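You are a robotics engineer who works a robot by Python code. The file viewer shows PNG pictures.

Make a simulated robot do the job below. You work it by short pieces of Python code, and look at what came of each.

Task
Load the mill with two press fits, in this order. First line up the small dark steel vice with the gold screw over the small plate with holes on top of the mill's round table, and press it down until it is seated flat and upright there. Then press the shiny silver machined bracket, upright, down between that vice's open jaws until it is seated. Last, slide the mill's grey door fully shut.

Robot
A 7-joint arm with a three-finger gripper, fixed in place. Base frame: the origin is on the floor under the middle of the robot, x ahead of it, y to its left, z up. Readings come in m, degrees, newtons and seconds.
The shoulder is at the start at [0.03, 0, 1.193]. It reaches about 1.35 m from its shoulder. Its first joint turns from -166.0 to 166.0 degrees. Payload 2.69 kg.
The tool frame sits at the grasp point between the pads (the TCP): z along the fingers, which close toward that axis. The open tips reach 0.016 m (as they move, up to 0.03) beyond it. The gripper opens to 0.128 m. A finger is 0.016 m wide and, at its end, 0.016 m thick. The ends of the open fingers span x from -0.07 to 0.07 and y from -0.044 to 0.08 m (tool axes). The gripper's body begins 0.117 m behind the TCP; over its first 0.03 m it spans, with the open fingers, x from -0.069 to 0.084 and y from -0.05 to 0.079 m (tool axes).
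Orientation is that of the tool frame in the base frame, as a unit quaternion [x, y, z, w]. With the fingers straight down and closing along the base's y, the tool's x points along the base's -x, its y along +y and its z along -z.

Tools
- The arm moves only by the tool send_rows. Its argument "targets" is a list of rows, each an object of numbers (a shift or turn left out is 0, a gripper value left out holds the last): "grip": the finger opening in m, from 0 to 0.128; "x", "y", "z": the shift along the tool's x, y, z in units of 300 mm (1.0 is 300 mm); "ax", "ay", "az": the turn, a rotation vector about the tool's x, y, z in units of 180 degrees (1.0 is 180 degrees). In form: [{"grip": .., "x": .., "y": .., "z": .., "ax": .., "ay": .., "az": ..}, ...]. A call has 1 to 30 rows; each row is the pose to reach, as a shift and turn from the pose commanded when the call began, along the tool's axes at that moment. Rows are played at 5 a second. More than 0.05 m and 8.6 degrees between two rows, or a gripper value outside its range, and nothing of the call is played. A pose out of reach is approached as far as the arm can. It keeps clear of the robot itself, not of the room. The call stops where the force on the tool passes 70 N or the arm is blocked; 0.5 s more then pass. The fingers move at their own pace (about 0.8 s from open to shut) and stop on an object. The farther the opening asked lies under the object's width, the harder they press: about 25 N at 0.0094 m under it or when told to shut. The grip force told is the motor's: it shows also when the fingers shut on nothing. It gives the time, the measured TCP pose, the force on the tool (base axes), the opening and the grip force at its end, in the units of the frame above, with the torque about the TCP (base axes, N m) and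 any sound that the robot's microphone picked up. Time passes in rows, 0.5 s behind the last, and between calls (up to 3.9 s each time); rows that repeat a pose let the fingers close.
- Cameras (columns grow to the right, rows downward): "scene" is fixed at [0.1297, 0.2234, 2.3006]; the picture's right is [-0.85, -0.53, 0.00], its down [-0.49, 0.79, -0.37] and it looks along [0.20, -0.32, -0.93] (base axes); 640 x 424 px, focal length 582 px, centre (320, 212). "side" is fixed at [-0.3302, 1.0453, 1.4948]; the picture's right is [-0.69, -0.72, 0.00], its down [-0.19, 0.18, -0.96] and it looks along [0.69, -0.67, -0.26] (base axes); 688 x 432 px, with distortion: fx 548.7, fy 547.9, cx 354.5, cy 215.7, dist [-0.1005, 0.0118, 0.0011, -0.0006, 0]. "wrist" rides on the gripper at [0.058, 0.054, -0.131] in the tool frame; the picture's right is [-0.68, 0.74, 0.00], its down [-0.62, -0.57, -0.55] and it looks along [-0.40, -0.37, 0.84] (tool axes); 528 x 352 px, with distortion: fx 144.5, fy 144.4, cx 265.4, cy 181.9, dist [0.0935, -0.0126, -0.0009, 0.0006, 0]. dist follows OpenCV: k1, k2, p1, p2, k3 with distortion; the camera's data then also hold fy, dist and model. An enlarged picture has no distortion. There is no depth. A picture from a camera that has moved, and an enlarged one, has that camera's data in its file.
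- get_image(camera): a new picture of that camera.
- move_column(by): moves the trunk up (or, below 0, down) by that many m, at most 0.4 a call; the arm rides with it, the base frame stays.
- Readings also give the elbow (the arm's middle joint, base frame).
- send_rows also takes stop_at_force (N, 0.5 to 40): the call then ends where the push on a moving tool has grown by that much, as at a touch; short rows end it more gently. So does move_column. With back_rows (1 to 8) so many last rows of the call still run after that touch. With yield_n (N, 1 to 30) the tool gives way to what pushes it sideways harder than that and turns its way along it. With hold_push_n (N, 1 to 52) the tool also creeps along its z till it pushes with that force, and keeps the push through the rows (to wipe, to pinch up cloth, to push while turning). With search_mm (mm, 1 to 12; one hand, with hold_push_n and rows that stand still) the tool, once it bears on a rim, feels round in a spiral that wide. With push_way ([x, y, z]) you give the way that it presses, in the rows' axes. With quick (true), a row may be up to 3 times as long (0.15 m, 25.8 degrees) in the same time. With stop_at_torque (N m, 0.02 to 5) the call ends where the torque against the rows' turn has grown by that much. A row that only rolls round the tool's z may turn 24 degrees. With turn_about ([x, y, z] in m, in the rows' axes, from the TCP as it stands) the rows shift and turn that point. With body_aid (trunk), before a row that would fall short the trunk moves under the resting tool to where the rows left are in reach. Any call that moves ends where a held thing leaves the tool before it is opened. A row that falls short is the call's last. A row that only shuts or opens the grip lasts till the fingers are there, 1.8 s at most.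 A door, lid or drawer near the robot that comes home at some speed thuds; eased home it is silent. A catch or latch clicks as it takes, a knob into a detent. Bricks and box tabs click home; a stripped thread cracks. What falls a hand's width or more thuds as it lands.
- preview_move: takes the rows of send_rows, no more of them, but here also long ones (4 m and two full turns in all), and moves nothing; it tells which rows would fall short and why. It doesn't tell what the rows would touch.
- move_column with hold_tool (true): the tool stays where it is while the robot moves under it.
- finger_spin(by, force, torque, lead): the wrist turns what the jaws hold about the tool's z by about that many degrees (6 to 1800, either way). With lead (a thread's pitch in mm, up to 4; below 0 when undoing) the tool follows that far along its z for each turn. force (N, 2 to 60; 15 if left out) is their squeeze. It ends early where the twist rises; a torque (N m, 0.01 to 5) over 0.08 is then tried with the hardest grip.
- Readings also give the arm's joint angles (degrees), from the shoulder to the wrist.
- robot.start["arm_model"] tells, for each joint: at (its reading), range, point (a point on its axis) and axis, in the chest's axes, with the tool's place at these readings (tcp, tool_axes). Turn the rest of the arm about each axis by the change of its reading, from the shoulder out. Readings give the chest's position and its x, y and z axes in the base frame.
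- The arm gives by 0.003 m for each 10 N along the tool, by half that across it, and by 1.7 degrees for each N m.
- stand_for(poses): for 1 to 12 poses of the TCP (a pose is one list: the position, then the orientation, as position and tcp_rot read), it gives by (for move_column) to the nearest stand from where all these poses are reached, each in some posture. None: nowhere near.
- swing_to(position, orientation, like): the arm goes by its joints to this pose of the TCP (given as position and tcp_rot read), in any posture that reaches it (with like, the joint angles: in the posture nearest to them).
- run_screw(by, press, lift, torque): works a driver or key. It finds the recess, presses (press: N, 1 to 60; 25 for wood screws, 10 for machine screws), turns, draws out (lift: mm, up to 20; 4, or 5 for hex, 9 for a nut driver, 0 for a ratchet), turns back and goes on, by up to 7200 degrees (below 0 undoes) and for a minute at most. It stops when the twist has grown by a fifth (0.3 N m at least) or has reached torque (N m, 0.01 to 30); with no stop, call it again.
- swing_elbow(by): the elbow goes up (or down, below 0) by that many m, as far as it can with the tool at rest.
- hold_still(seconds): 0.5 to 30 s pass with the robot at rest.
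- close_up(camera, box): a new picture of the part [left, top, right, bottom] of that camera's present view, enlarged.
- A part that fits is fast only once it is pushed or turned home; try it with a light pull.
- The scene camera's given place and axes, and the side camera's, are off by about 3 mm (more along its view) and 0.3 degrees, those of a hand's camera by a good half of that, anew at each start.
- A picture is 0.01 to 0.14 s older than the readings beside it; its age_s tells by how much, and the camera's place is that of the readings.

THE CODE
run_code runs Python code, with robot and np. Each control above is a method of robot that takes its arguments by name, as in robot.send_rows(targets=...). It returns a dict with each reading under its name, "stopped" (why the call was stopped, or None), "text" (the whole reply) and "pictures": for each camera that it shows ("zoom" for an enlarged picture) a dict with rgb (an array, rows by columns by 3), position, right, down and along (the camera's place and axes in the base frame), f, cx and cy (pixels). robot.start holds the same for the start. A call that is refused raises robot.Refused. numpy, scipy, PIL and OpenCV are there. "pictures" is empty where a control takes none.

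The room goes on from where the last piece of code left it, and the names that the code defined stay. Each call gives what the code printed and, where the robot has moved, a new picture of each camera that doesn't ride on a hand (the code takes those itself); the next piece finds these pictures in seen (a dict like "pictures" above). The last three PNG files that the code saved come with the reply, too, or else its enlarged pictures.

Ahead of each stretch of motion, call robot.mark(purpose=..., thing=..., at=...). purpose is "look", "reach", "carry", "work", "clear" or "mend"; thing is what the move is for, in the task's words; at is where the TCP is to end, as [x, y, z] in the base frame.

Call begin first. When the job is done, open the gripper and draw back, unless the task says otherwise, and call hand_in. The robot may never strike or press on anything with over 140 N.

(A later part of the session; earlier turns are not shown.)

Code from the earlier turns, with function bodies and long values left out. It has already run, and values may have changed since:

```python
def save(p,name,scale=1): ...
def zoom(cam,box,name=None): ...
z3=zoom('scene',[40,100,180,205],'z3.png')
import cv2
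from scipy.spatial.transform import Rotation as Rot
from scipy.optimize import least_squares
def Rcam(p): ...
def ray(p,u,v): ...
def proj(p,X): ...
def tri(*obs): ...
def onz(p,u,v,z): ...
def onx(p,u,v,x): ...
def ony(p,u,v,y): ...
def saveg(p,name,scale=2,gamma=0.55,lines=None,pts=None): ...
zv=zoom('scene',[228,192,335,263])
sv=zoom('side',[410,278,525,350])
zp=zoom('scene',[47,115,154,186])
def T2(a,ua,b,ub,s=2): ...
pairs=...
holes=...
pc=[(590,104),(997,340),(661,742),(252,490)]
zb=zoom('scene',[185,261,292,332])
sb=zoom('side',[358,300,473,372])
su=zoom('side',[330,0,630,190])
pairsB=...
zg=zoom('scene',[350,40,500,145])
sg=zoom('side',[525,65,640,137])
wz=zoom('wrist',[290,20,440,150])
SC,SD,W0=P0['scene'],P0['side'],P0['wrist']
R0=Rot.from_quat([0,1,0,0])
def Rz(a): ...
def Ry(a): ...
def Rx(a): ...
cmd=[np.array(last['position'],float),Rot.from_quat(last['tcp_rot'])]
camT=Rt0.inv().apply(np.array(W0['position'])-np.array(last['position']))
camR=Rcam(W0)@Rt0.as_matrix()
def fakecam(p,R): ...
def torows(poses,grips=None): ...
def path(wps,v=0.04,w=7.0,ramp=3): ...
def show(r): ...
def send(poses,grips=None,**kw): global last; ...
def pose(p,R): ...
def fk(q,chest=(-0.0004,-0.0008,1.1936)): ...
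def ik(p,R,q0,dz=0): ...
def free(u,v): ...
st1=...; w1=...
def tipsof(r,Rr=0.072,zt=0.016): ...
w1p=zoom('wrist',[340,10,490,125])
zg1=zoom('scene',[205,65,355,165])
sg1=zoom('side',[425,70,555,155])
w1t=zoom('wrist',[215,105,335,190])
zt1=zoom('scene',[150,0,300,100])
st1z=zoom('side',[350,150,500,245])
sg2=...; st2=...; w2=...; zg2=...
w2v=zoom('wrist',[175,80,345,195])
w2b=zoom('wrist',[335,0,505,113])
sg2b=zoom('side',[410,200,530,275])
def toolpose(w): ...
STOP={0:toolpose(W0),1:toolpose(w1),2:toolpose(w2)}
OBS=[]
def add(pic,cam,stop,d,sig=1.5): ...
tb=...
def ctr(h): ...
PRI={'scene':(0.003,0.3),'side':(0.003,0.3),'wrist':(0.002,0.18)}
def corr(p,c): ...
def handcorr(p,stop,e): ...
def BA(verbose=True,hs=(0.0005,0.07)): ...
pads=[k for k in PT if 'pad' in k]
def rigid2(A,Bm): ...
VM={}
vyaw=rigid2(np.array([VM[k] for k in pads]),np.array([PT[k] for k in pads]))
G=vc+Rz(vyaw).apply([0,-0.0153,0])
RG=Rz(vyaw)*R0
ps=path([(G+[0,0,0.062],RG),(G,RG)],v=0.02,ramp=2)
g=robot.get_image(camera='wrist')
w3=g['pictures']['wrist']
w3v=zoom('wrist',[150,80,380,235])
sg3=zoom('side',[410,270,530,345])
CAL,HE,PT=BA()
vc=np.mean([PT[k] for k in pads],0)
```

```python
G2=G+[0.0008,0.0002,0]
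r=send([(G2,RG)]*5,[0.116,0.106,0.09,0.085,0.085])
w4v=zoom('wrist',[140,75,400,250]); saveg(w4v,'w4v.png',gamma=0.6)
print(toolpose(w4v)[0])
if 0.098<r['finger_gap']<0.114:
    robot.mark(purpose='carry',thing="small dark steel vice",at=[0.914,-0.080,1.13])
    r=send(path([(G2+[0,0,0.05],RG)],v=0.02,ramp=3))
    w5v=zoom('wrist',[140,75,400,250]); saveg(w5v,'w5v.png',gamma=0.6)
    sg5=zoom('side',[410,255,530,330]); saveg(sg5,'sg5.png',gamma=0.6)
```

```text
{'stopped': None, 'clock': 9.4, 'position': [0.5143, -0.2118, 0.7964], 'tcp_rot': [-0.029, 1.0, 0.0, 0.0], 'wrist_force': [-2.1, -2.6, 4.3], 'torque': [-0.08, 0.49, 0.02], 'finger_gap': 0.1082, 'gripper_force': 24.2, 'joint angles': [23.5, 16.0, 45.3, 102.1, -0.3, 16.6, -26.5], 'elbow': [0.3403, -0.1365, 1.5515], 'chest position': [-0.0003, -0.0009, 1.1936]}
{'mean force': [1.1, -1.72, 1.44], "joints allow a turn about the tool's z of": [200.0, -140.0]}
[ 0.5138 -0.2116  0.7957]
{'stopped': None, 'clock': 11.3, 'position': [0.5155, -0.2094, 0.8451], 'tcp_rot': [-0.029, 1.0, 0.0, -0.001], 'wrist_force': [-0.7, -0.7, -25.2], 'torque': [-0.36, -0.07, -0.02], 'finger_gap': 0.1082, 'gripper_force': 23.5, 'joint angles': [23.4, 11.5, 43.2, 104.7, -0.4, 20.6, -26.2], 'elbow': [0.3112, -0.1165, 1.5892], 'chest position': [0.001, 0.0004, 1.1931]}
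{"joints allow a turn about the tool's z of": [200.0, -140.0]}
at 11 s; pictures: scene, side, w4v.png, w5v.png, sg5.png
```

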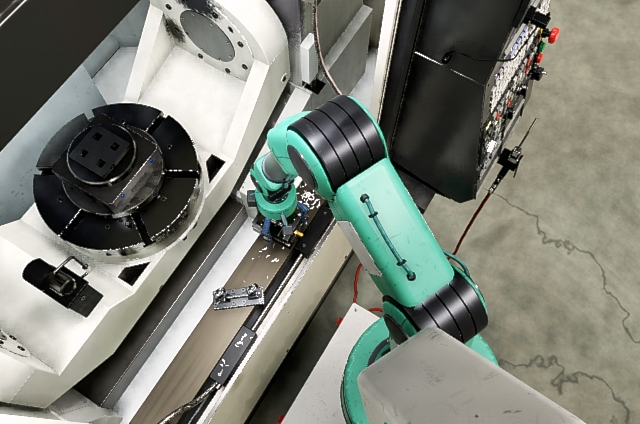

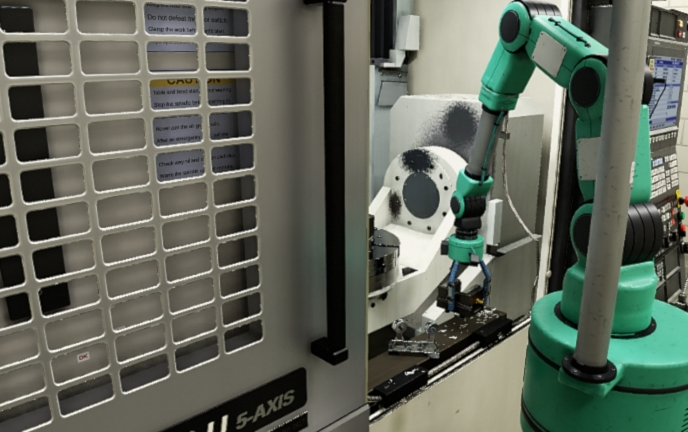

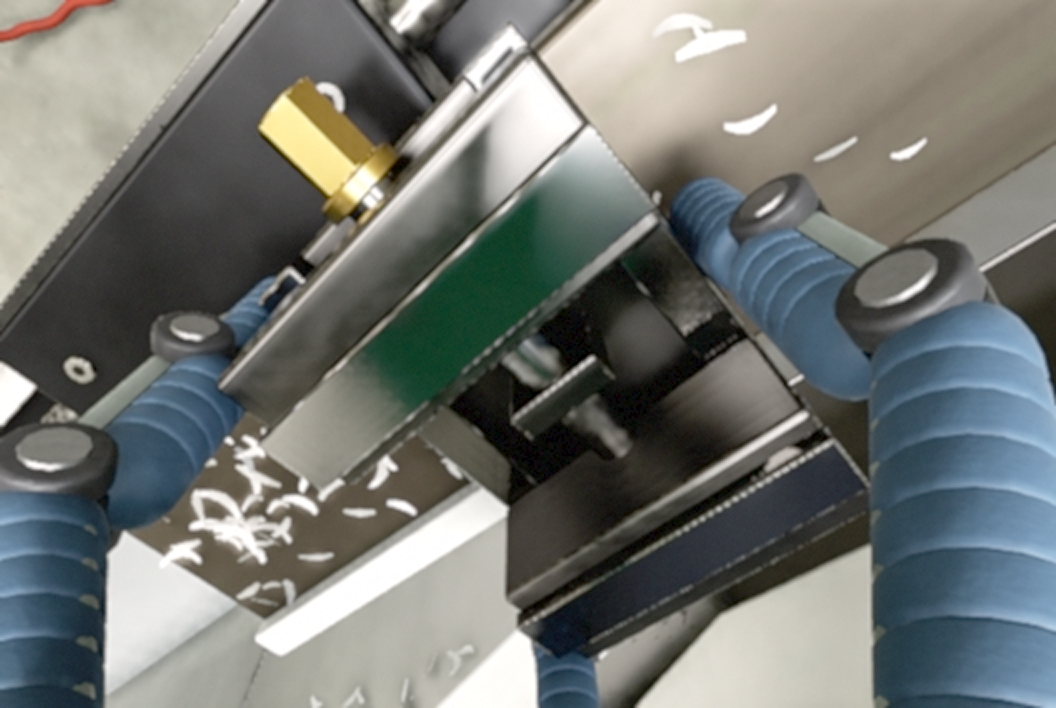

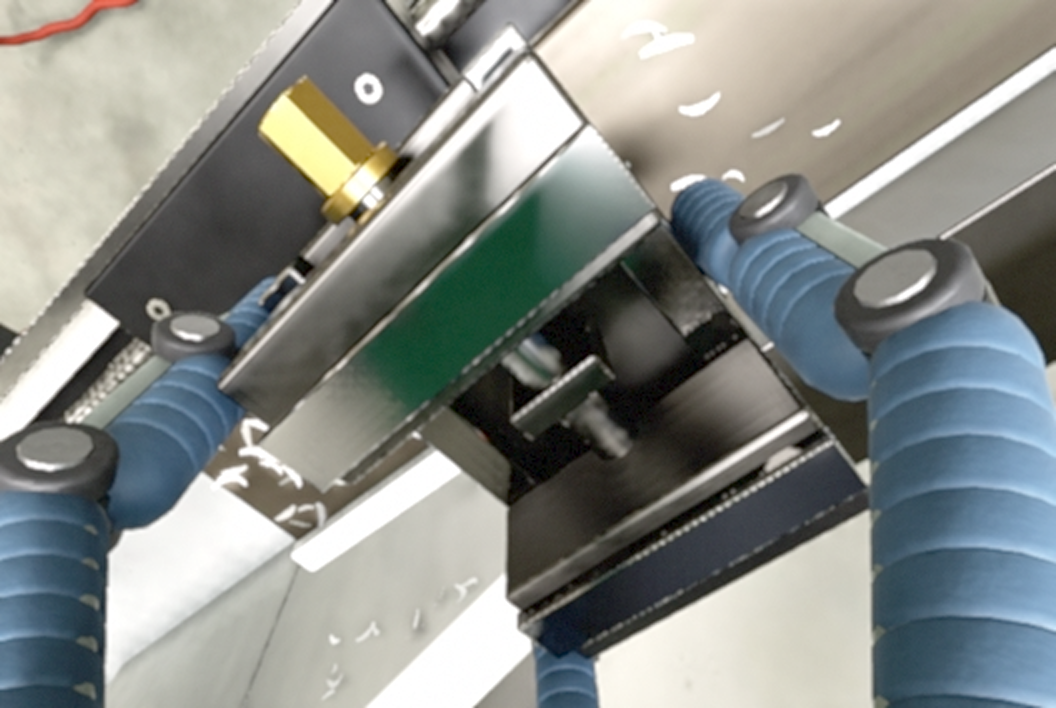

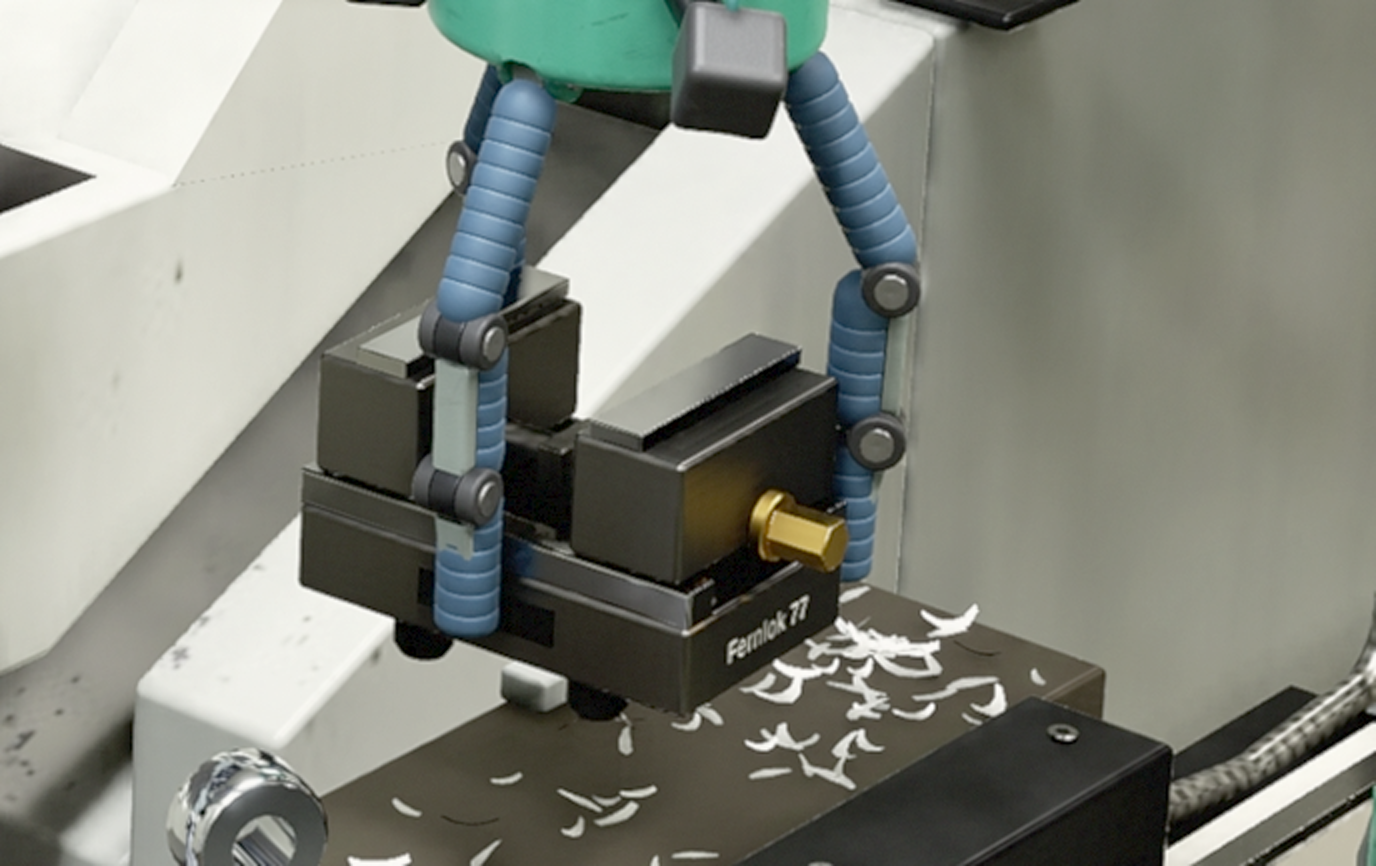

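```python
def box(x0,x1,y0,y1,z0,z1,toponly=False):
    L=[[(x0,y0,z1),(x1,y0,z1),(x1,y1,z1),(x0,y1,z1),(x0,y0,z1)]]
    if not toponly:
        L+=[[(x0,y0,z0),(x1,y0,z0),(x1,y1,z0),(x0,y1,z0),(x0,y0,z0)]]+[[(x,y,z0),(x,y,z1)] for x in(x0,x1) for y in(y0,y1)]
    return [np.array(l)/1000 for l in L]
def circ(x,y,z,r): 
    t=np.linspace(0,2*np.pi,17);return [np.c_[x+r*np.cos(t),y+r*np.sin(t),z+0*t]/1000]
VL=box(27.25,41.65,-38.2,38.2,0,0,1)+box(-41.65,-27.25,-38.2,38.2,0,0,1)+box(-57.7,57.7,-38.5,38.5,-70.7,-37.7)
for sx in(-26,26):
    for sy in (26,): VL+=circ(sx,sy,-82,8)
def place(L,t,R): return [R.apply(l)+t for l in L]
for k in pads:
    s=1 if 'far' in k else -1; outer=('+x' in k)==(s>0)
    VM[k]=np.array([s*(0.04165 if outer else 0.02725),0.0382*(1 if '+y' in k else -1),0])
VM.update({'base top -x+y':np.array([-57.8,38.4,-37.6])/1e3,'base top +x+y':np.array([57.4,38.3,-37.9])/1e3,'base bot -x+y':np.array([-57.3,37.9,-70.6])/1e3,'base bot +x+y':np.array([57.3,37.7,-70.7])/1e3,'nearjaw -x+y':np.array([-53,38,-5.4])/1e3,'nearjaw -x-y':np.array([-53,-38,-5.4])/1e3,'farjaw +x+y':np.array([53,38,-5.4])/1e3})
def fitpose(obs,M,t0,Rr):
    def f(x):
        R=Rot.from_rotvec(x[3:])*Rr
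        return np.concatenate([(proj(p,R.apply([M[k] for k in d])+x[:3])*2-np.array(list(d.values()))).ravel()*w for p,d,w in obs])
    s=least_squares(f,np.r_[t0,0,0,0],x_scale=0.001,loss='soft_l1',f_scale=2)
    print('res',s.fun.round(1));return s.x[:3],Rot.from_rotvec(s.x[3:])*Rr
STOP[5]=toolpose(w5v)
dW5={'farjaw pad +x+y':(867,485),'farjaw pad -x+y':(833,439),'farjaw pad -x-y':(521,624),'farjaw pad +x-y':(563,660),'nearjaw pad +x+y':(653,208),'nearjaw pad -x+y':(589,124),'nearjaw pad +x-y':(321,491),'nearjaw pad -x-y':(259,445)}
dS5={'farjaw pad +x+y':(359,346),'farjaw pad -x-y':(568,279),'nearjaw pad +x+y':(590,423),'nearjaw pad -x+y':(640,437),'nearjaw pad +x-y':(752,333),'nearjaw pad -x-y':(800,347),'base top -x+y':(692,598),'base top +x+y':(302,467),'base bot -x+y':(685,718),'base bot +x+y':(300,583),'nearjaw -x+y':(681,470)}
tv,Rv=fitpose([(corr(w5v,CAL['wrist']),dW5,1)],VM,vc+[0,0,.05],Rz(vyaw));print(tv,Rv.as_rotvec(degrees=True))
tv,Rv=fitpose([(corr(w5v,CAL['wrist']),dW5,1),(corr(sg5,CAL['side']),dS5,0.7)],VM,vc+[0,0,.05],Rz(vyaw));print(tv,Rv.as_rotvec(degrees=True))
t5,R5=STOP[5];vinT=R5.inv().apply(tv-t5);vinR=R5.inv()*Rv;print(t5,vinT,(R0*vinR).as_rotvec(degrees=True))
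saveg(corr(sg5,CAL['side']),'o.png',gamma=0.5,lines=place(VL,tv,Rv))
PC=np.mean([PT[k] for k in PT if k[0]=='h'],0);print(PC)
H=PC+[0,0,0.084+0.014]-R0.apply(vinT);print(H)
ps=path([((0.535,-0.195,1.04),Rz(2.5)*R0),((0.66,-0.15,1.17),Rz(1.2)*R0),((0.84,-0.095,1.175),R0),(H,R0)],v=0.03,ramp=4);print(len(ps));print(np.array([p for p,_ in ps]).round(3))
print(robot.preview_move(targets=torows(ps))['text'])
```

```text
res [ 1.9 -0.2 -0.1 -0.5 -2.9  4.3 -3.4 -2.4 -0.1 -1.  -0.   0.8  2.5  0.   0.1  0.6]
[ 0.5127 -0.1957  0.8843] [ 0.0366 -0.0117  3.5598]
res [-0.3 -2.9 -2.2 -3.1 -1.6  4.  -2.3 -2.5 -0.4 -1.6  0.9  1.7  5.3 -1.   3.7 -0.6 -0.   0.4  0.3 -2.8  1.3 -1.6  1.6 -0.1 -0.6 -2.1  0.5 -1.4 -0.9 -1.9 -0.1
 -0.9 -1.6 -1.8 -0.9 -1.5  0.5 -0.3]
[ 0.5131 -0.1957  0.8833] [-0.6947 -0.4035  3.5401]
[ 0.5145 -0.2111  0.8457] [ 0.0004  0.0154 -0.0376] [-0.5711 -0.3807  0.1307]
[ 0.9151 -0.0653  1.0766]
[ 0.9155 -0.0806  1.1371]
26
[[ 0.514 -0.211  0.849]
 [ 0.515 -0.21   0.862]
 [ 0.515 -0.21   0.882]
 [ 0.517 -0.209  0.91 ]
 [ 0.519 -0.207  0.939]
 [ 0.522 -0.204  0.969]
 [ 0.527 -0.201  0.998]
 [ 0.532 -0.197  1.027]
 [ 0.54  -0.192  1.056]
 [ 0.553 -0.187  1.082]
 [ 0.569 -0.181  1.106]
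 [ 0.588 -0.174  1.128]
 [ 0.61  -0.167  1.147]
 [ 0.634 -0.159  1.162]
 [ 0.661 -0.15   1.17 ]
 [ 0.689 -0.14   1.172]
 [ 0.718 -0.131  1.173]
 [ 0.746 -0.122  1.174]
 [ 0.774 -0.113  1.174]
 [ 0.803 -0.104  1.175]
 [ 0.832 -0.097  1.175]
 [ 0.86  -0.091  1.171]
 [ 0.885 -0.086  1.159]
 [ 0.901 -0.083  1.147]
 [ 0.911 -0.081  1.14 ]
 [ 0.916 -0.081  1.137]]
every row is in reach
at 11 s; pictures: scene, side, o.png
```

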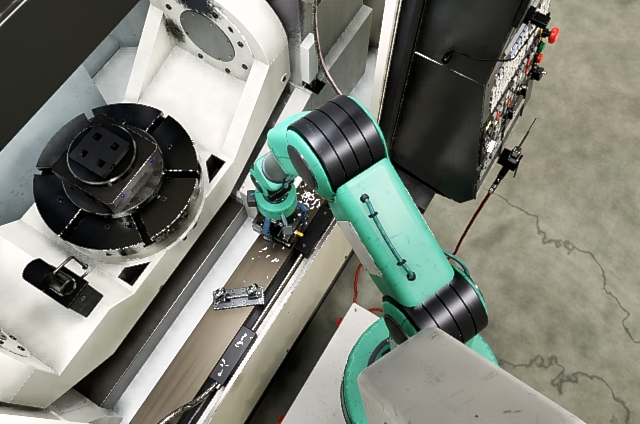

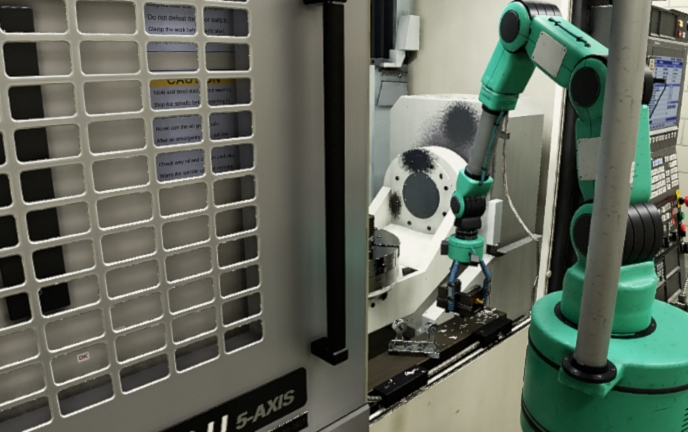

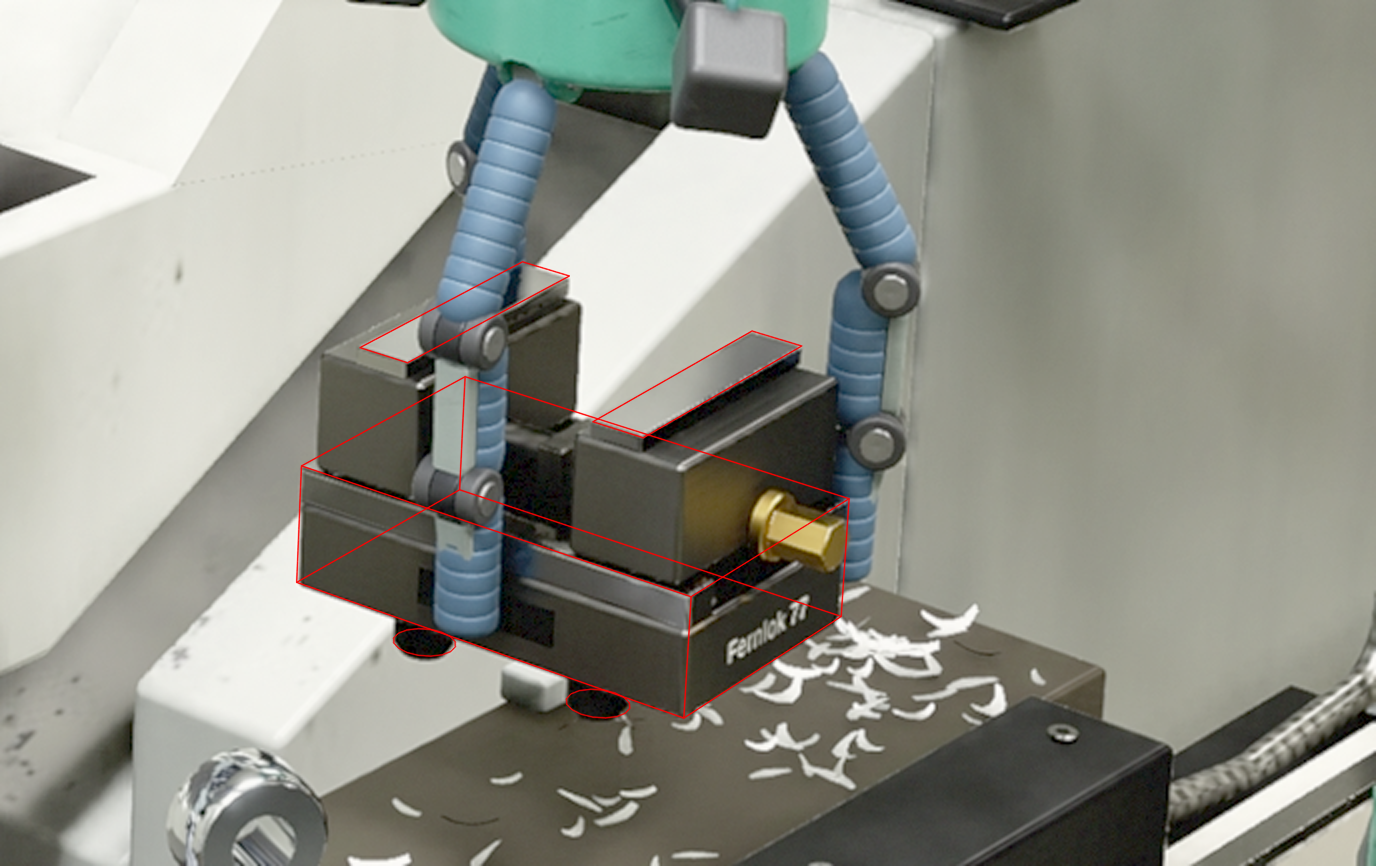

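```python
robot.mark(purpose='carry',thing="small dark steel vice",at=H.tolist())
r=send(ps)
w6=robot.get_image(camera='wrist')['pictures']['wrist']
w6v=zoom('wrist',[140,75,400,250]); saveg(w6v,'w6v.png',gamma=0.55)
w6p=zoom('wrist',[200,15,400,148]); saveg(w6p,'w6p.png',gamma=0.55)
z6=zoom('scene',[25,95,160,185]); saveg(z6,'z6.png',gamma=0.5)
print(toolpose(w6v)[0],toolpose(w6p)[0])
```

```text
{'stopped': None, 'clock': 17.6, 'position': [0.9152, -0.0811, 1.1373], 'tcp_rot': [0.003, 1.0, 0.0, -0.001], 'wrist_force': [0.4, 1.0, -24.9], 'torque': [-0.39, -0.03, -0.01], 'finger_gap': 0.1077, 'gripper_force': 23.9, 'joint angles': [5.2, 34.6, 15.4, 61.4, 0.0, 68.5, -4.9], 'elbow': [0.426, -0.0353, 1.5639], 'chest position': [0.0014, -0.0006, 1.1934]}
{"joints allow a turn about the tool's z of": [170.0, -160.0]}
[ 0.9156 -0.0815  1.1359] [ 0.9156 -0.0815  1.1359]
at 18 s; pictures: scene, side, w6v.png, w6p.png, z6.png
```

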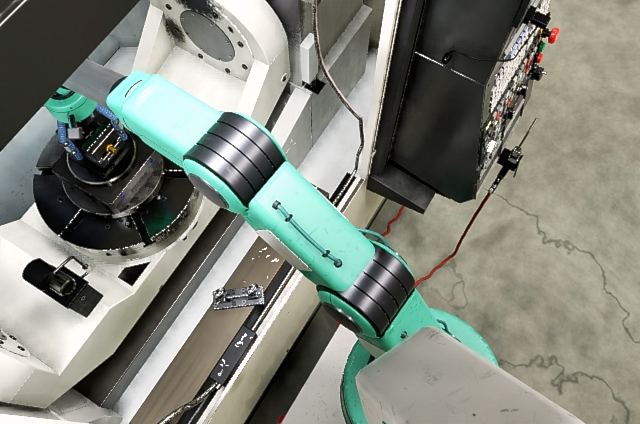

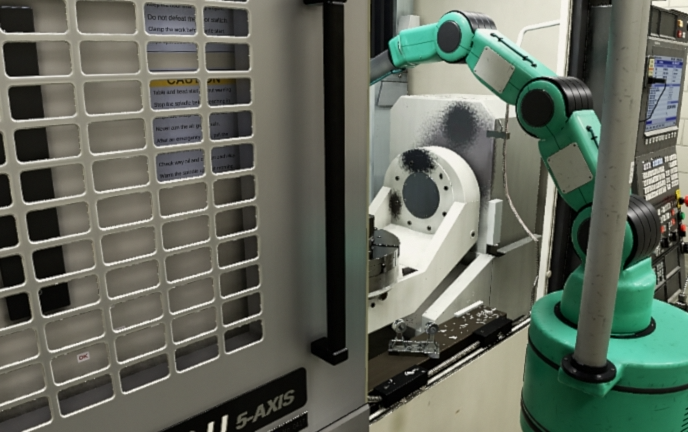

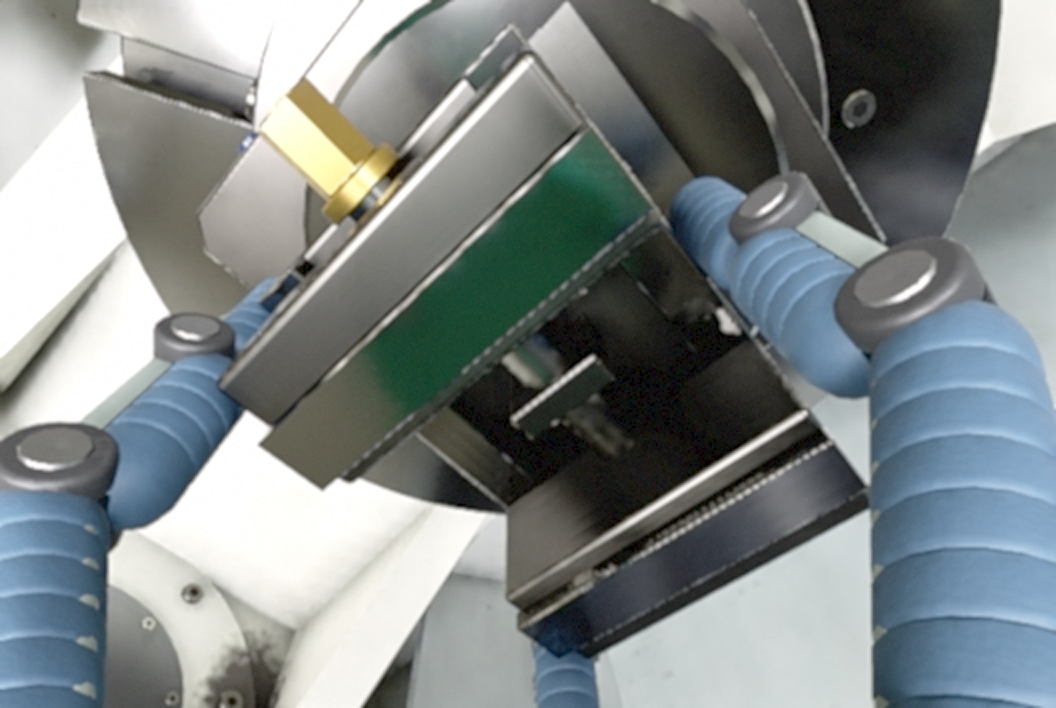

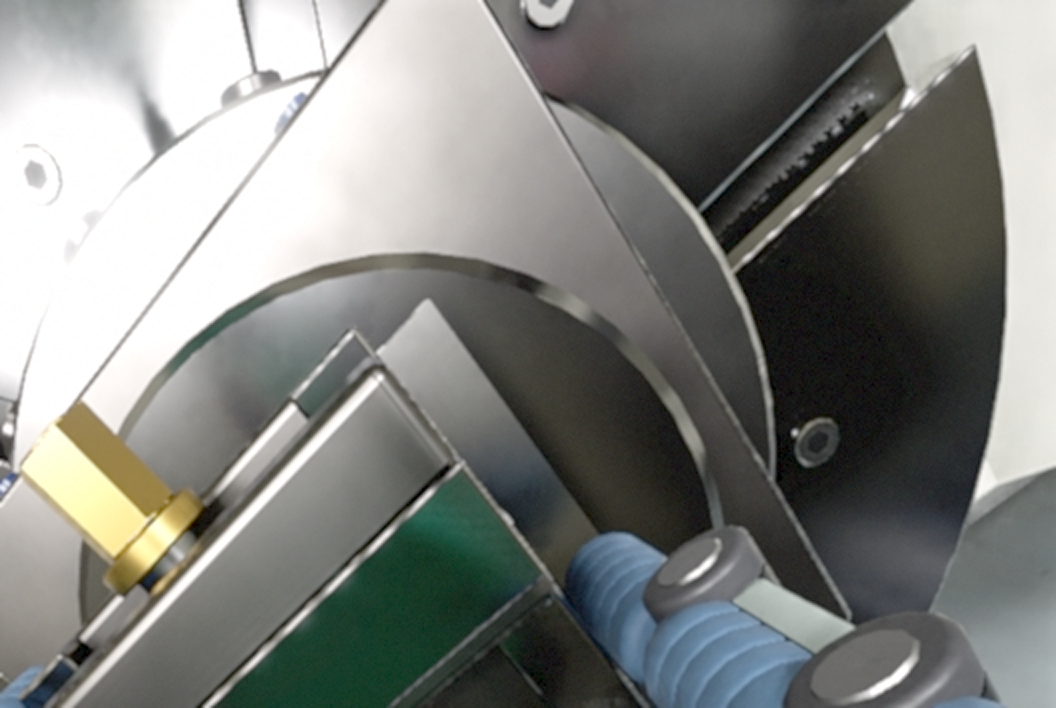

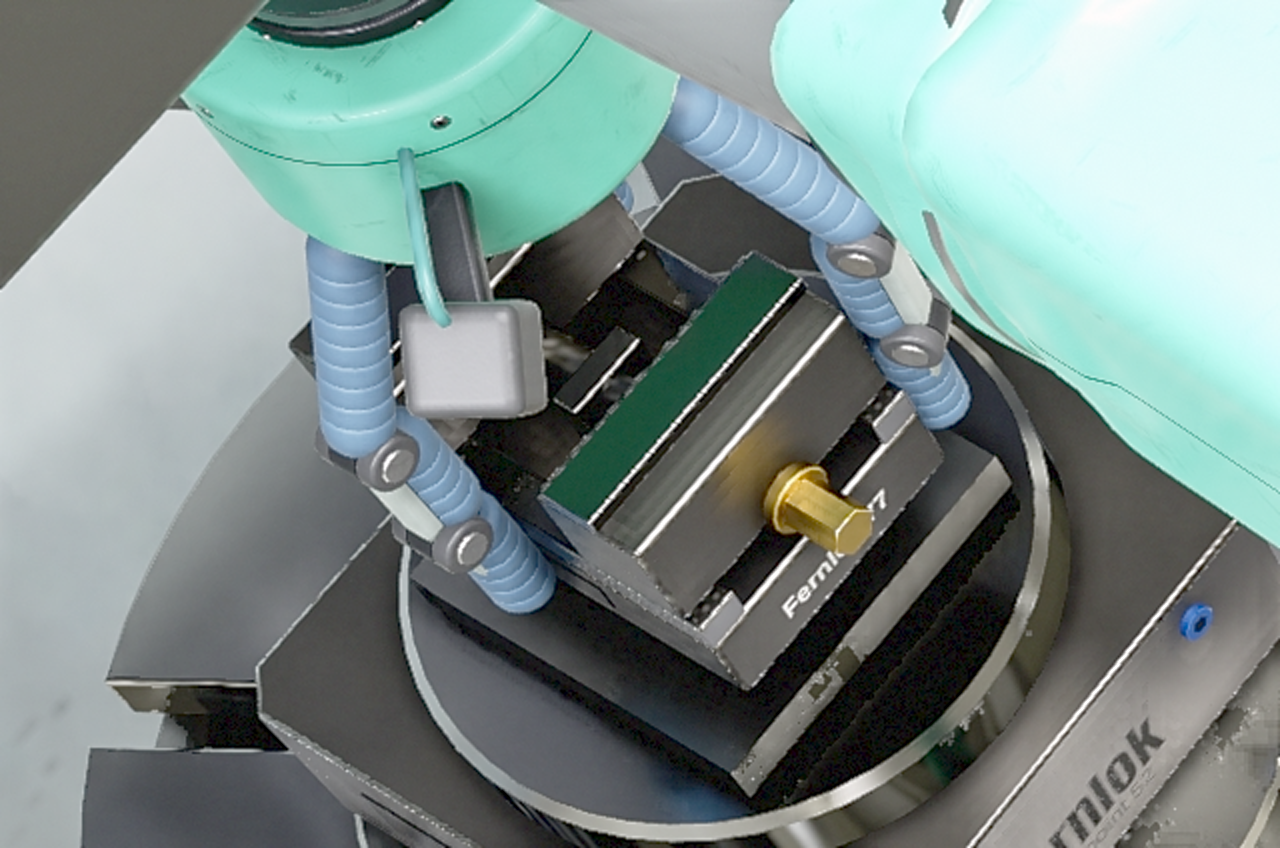

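```python
STOP[6]=toolpose(w6v)
PM={'h+x-y':(26,-26),'h-x-y':(-26,-26),'h-x+y':(-26,26),'h+x+y':(26,26),'p+x-y':(52,-52),'p-x-y':(-52,-52),'p-x+y':(-52,52),'p+x+y':(52,52)}
PM={k:np.array([*v,0])/1e3 for k,v in PM.items()}
dZP={'h+x-y':ctr(holes[0]),'h-x-y':ctr(holes[1]),'h-x+y':ctr(holes[2]),'h+x+y':ctr(holes[3]),'p+x-y':pc[0],'p-x-y':pc[1],'p-x+y':pc[2],'p+x+y':pc[3]}
dW6={'farjaw pad +x+y':(867,486),'farjaw pad -x+y':(833,440),'farjaw pad -x-y':(520,625),'farjaw pad +x-y':(563,660),'nearjaw pad +x+y':(654,208),'nearjaw pad -x+y':(589,124),'nearjaw pad +x-y':(323,491),'nearjaw pad -x-y':(260,445)}
dZ6={'nearjaw pad +x+y':(541,494),'nearjaw pad -x+y':(590,523),'nearjaw pad +x-y':(754,251),'nearjaw pad -x-y':(802,279),'base bot -x+y':(747,690),'nearjaw -x+y':(637,556),'farjaw +x+y':(290,346)}
def f(x):
    Rv=Rot.from_rotvec(x[3:6]);Rp=Rz(np.degrees(x[9]));e=x[10:16]
    cw=lambda p:handcorr(corr(p,CAL['wrist']),6,e);cs=lambda p:corr(p,CAL['scene'])
    def rs(p,d,M,t,R): return (proj(p,R.apply([M[k] for k in d])+t)*2-np.array(list(d.values()))).ravel()
    a,b=proj(cw(w6p),Rp.apply([PM['p-x+y'],PM['p+x+y']])+x[6:9])*2;n=(b-a)/np.linalg.norm(b-a);q=np.array([598,532])-a
    return np.r_[rs(cw(w6v),dW6,VM,x[:3],Rv)/2,rs(cs(z6),dZ6,VM,x[:3],Rv)/1.5,rs(cs(zp),dZP,PM,x[6:9],Rp)/1.5,rs(cw(w6p),{'p-x+y':(428,296)},PM,x[6:9],Rp),(n[0]*q[1]-n[1]*q[0])/1.5,e[:3]/0.001,np.degrees(e[3:])/0.1,(x[8]-PC[2])/0.001]
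s=least_squares(f,np.r_[PC+[0,0,.098],0,0,0,PC,0,np.zeros(6)],x_scale=0.001);x=s.x
print(s.fun.round(1));print('vice',x[:3],np.degrees(x[3:6]),'plate',x[6:9],np.degrees(x[9]),'hand',x[10:13],np.degrees(x[13:]))
stud=x[:3]+Rot.from_rotvec(x[3:6]).apply([0,0,-0.083]);print('stud centre - plate',(stud-x[6:9])*1000)
PL=box(-52,52,-52,52,0,0,1)
saveg(handcorr(corr(w6p,CAL['wrist']),6,x[10:16]),'o.png',gamma=0.55,lines=place(PL,x[6:9],Rz(np.degrees(x[9])))+place(VL[:3],x[:3],Rot.from_rotvec(x[3:6])))
X6=x.copy()
```

```text
[ 0.9 -0.3 -0.  -0.4 -1.   1.5 -1.8 -1.3 -0.1 -0.2  0.6  0.7  0.5 -0.2 -0.1  0.1  0.8 -0.   0.1 -0.1 -0.1  0.1 -0.4 -0.1  0.2  0.1  0.1 -0.  -1.   0.3  0.8
  0.   0.2 -0.3  0.1 -0.2  0.6  0.   0.5 -0.9 -0.8  0.1 -0.2 -0.3 -0.8  1.5  0.2 -0.1  0.   0.2  0.4 -0.   0.2  0.  -0.6 -0.1]
vice [ 0.9151 -0.0657  1.1744] [ 0.2065 -0.0043 -0.0835] plate [ 0.9151 -0.0654  1.0765] -0.07039792628080098 hand [ 0.0002  0.0004 -0.    ] [ 0.0236  0.     -0.0614]
stud centre - plate [ 0.0211 -0.0218 14.8693]
at 18 s; pictures: o.png
```

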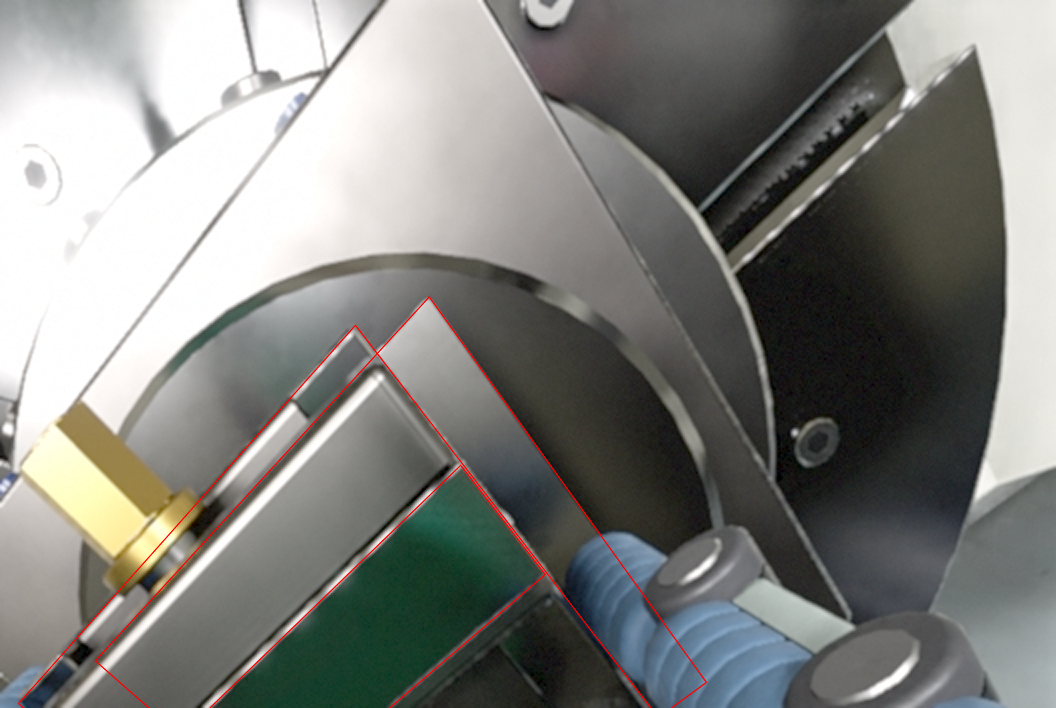

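```python
robot.mark(purpose='work',thing="press the vice onto the plate with holes",at=[H[0],H[1],1.109])
dz=[4,8,12,15,18,21,23,25,27,29,31]
r=send([(H-[0,0,d/1000],R0) for d in dz],stop_at_force=18)
print(r['text'])
w7v=zoom('wrist',[140,75,400,250]); saveg(w7v,'w7v.png',gamma=0.55)
z7=zoom('scene',[47,110,154,181]); SEAT=X6[6:9]+[0,0,0.0707]
saveg(corr(z7,CAL['scene']),'z7.png',gamma=0.5,lines=place(VL[:4],SEAT,Rz(0)))
print(toolpose(w7v)[0])
```

```text
{'stopped': None, 'clock': 20.1, 'position': [0.9138, -0.0816, 1.1095], 'tcp_rot': [0.003, 1.0, 0.0, -0.001], 'wrist_force': [-0.2, 1.0, -21.3], 'torque': [-0.4, 0.07, -0.02], 'finger_gap': 0.1077, 'gripper_force': 23.9, 'joint angles': [5.2, 35.3, 16.4, 61.9, 0.0, 66.3, -5.0], 'elbow': [0.4329, -0.0372, 1.5534], 'chest position': [0.001, -0.0005, 1.1935]}
{"joints allow a turn about the tool's z of": [170.0, -160.0]}
clock: 20.1
position: [0.9138, -0.0816, 1.1095]
tcp_rot: [0.003, 1.0, 0.0, -0.001]
wrist_force: [-0.2, 1.0, -21.3]
torque: [-0.4, 0.07, -0.02]
finger_gap: 0.1077
gripper_force: 23.9
joint angles: [5.2, 35.3, 16.4, 61.9, 0.0, 66.3, -5.0]
elbow: [0.4329, -0.0372, 1.5534]
joints allow a turn about the tool's z of: [170.0, -160.0]
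trunk travel left (down, up): [-0.14, 0.21]
chest position: [0.001, -0.0005, 1.1935]
chest axes: [[1.0, -0.0001, -0.001], [0.0001, 1.0, 0.0], [0.001, 0.0, 1.0]]
[ 0.9154 -0.0806  1.1094]
at 20 s; pictures: scene, side, w7v.png, z7.png
```

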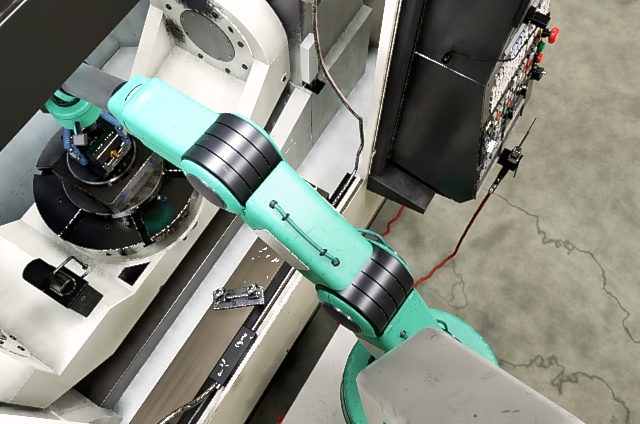

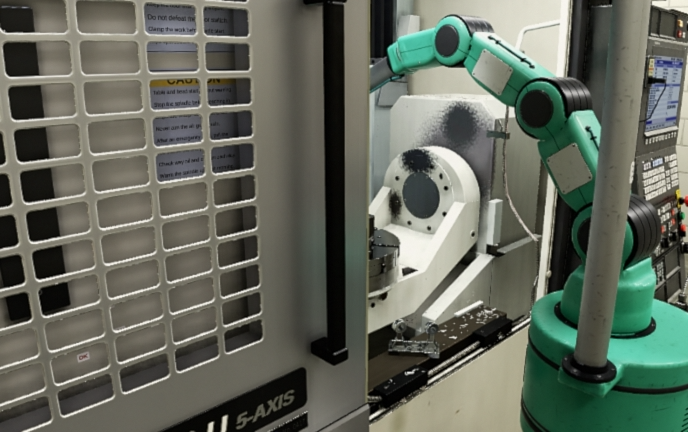

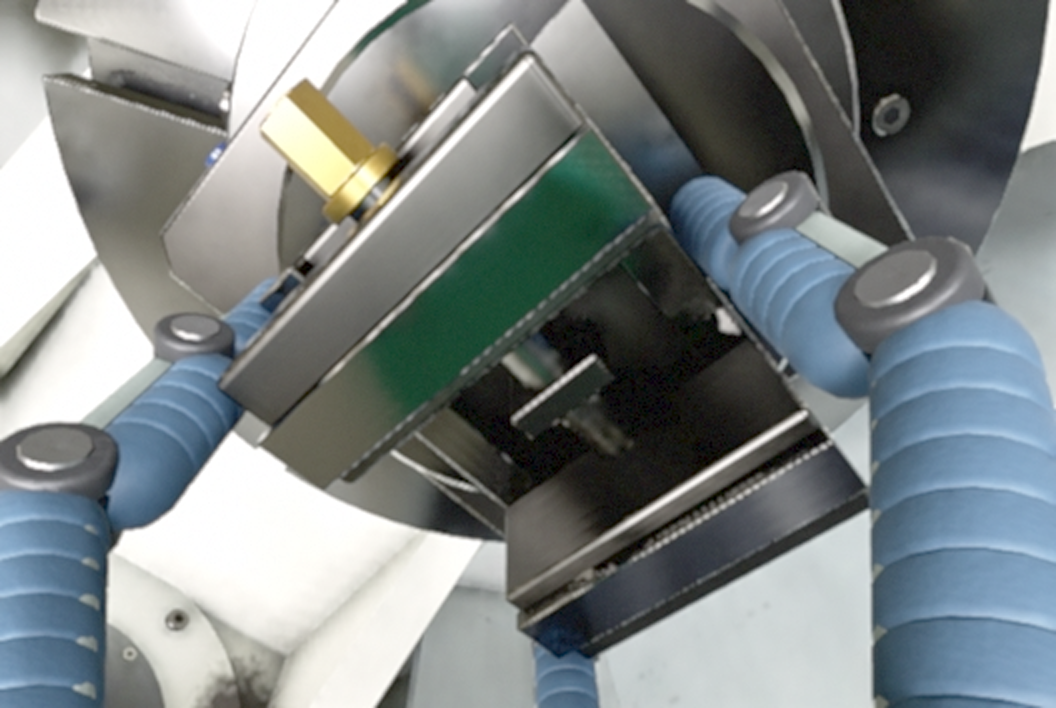

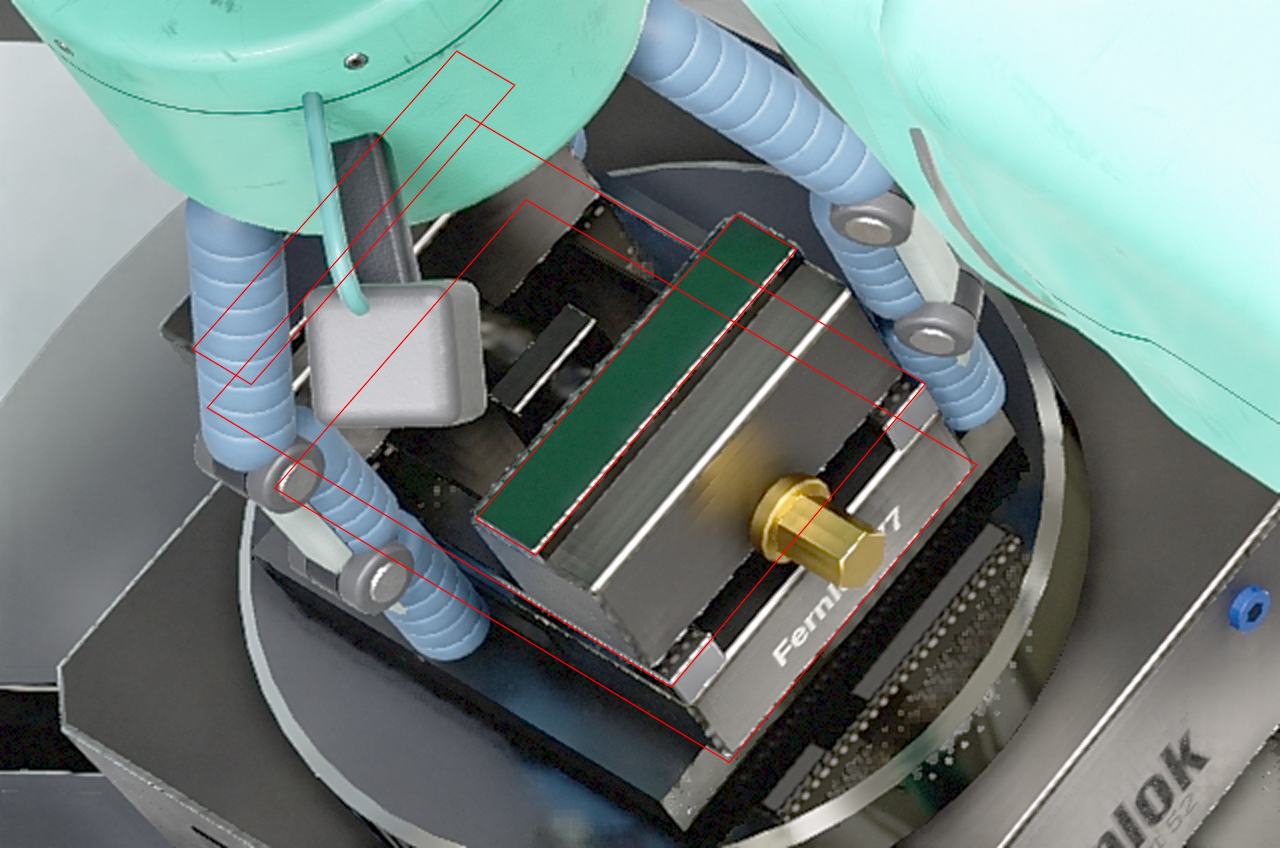

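```python
cmdV=[cmd[0].copy(),cmd[1]]
r=send([(cmd[0],cmd[1])]*8,hold_push_n=35)
print(r['text'])
w8v=zoom('wrist',[140,75,400,250]); saveg(w8v,'w8v.png',gamma=0.55)
z8=zoom('scene',[47,110,154,181])
saveg(corr(z8,CAL['scene']),'z8.png',gamma=0.5,lines=place(VL[:4],SEAT,Rz(0)))
print(toolpose(w8v)[0])
def shift(a,b,bx):
    A=cv2.cvtColor(np.asarray(a['rgb']).astype(np.uint8),cv2.COLOR_RGB2GRAY).astype(np.float32);Bm=cv2.cvtColor(np.asarray(b['rgb']).astype(np.uint8),cv2.COLOR_RGB2GRAY).astype(np.float32)
    x0,y0,x1,y1=[v//2 for v in bx];Wm=np.array([[1,0,x0],[0,1,y0]],np.float32)
    cc,Wm=cv2.findTransformECC(A[y0:y1,x0:x1],Bm,Wm,cv2.MOTION_TRANSLATION,(3,200,1e-6),None,5)
    return round(cc,3),(Wm[:,2]-[x0,y0])*2
print(shift(z7,z8,(740,470,920,680)),shift(z7,z8,(1200,570,1280,650)),'px per mm down',(proj(z8,SEAT-[0,0,.001])-proj(z8,SEAT))*2, shift(w7v,w8v,(250,60,620,400)))
```

```text
{'stopped': None, 'clock': 21.9, 'position': [0.9151, -0.082, 1.1099], 'tcp_rot': [0.002, 1.0, 0.003, 0.004], 'wrist_force': [-0.4, -1.5, 8.6], 'torque': [-0.55, 0.49, 0.27], 'finger_gap': 0.1077, 'gripper_force': 24.3, 'joint angles': [5.4, 35.3, 16.5, 62.0, 0.5, 65.8, -5.4], 'elbow': [0.4303, -0.0381, 1.5544], 'chest position': [0.0002, 0.0006, 1.1933]}
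{'mean force': [-1.77, 0.16, 3.95], "joints allow a turn about the tool's z of": [170.0, -160.0]}
clock: 21.9
position: [0.9151, -0.082, 1.1099]
tcp_rot: [0.002, 1.0, 0.003, 0.004]
wrist_force: [-0.4, -1.5, 8.6]
mean force: [-1.77, 0.16, 3.95]
torque: [-0.55, 0.49, 0.27]
finger_gap: 0.1077
gripper_force: 24.3
joint angles: [5.4, 35.3, 16.5, 62.0, 0.5, 65.8, -5.4]
elbow: [0.4303, -0.0381, 1.5544]
joints allow a turn about the tool's z of: [170.0, -160.0]
trunk travel left (down, up): [-0.14, 0.21]
chest position: [0.0002, 0.0006, 1.1933]
chest axes: [[1.0, -0.0001, 0.0004], [0.0001, 1.0, 0.0], [-0.0004, 0.0, 1.0]]
[ 0.914  -0.0822  1.1091]
(0.993, array([0.8551, 0.2067])) (0.991, array([ 0.3292, -0.0781])) px per mm down [[1.9248 2.6429]] (0.983, array([1.0198, 2.1548]))
at 22 s; pictures: scene, side, w8v.png, z8.png
```

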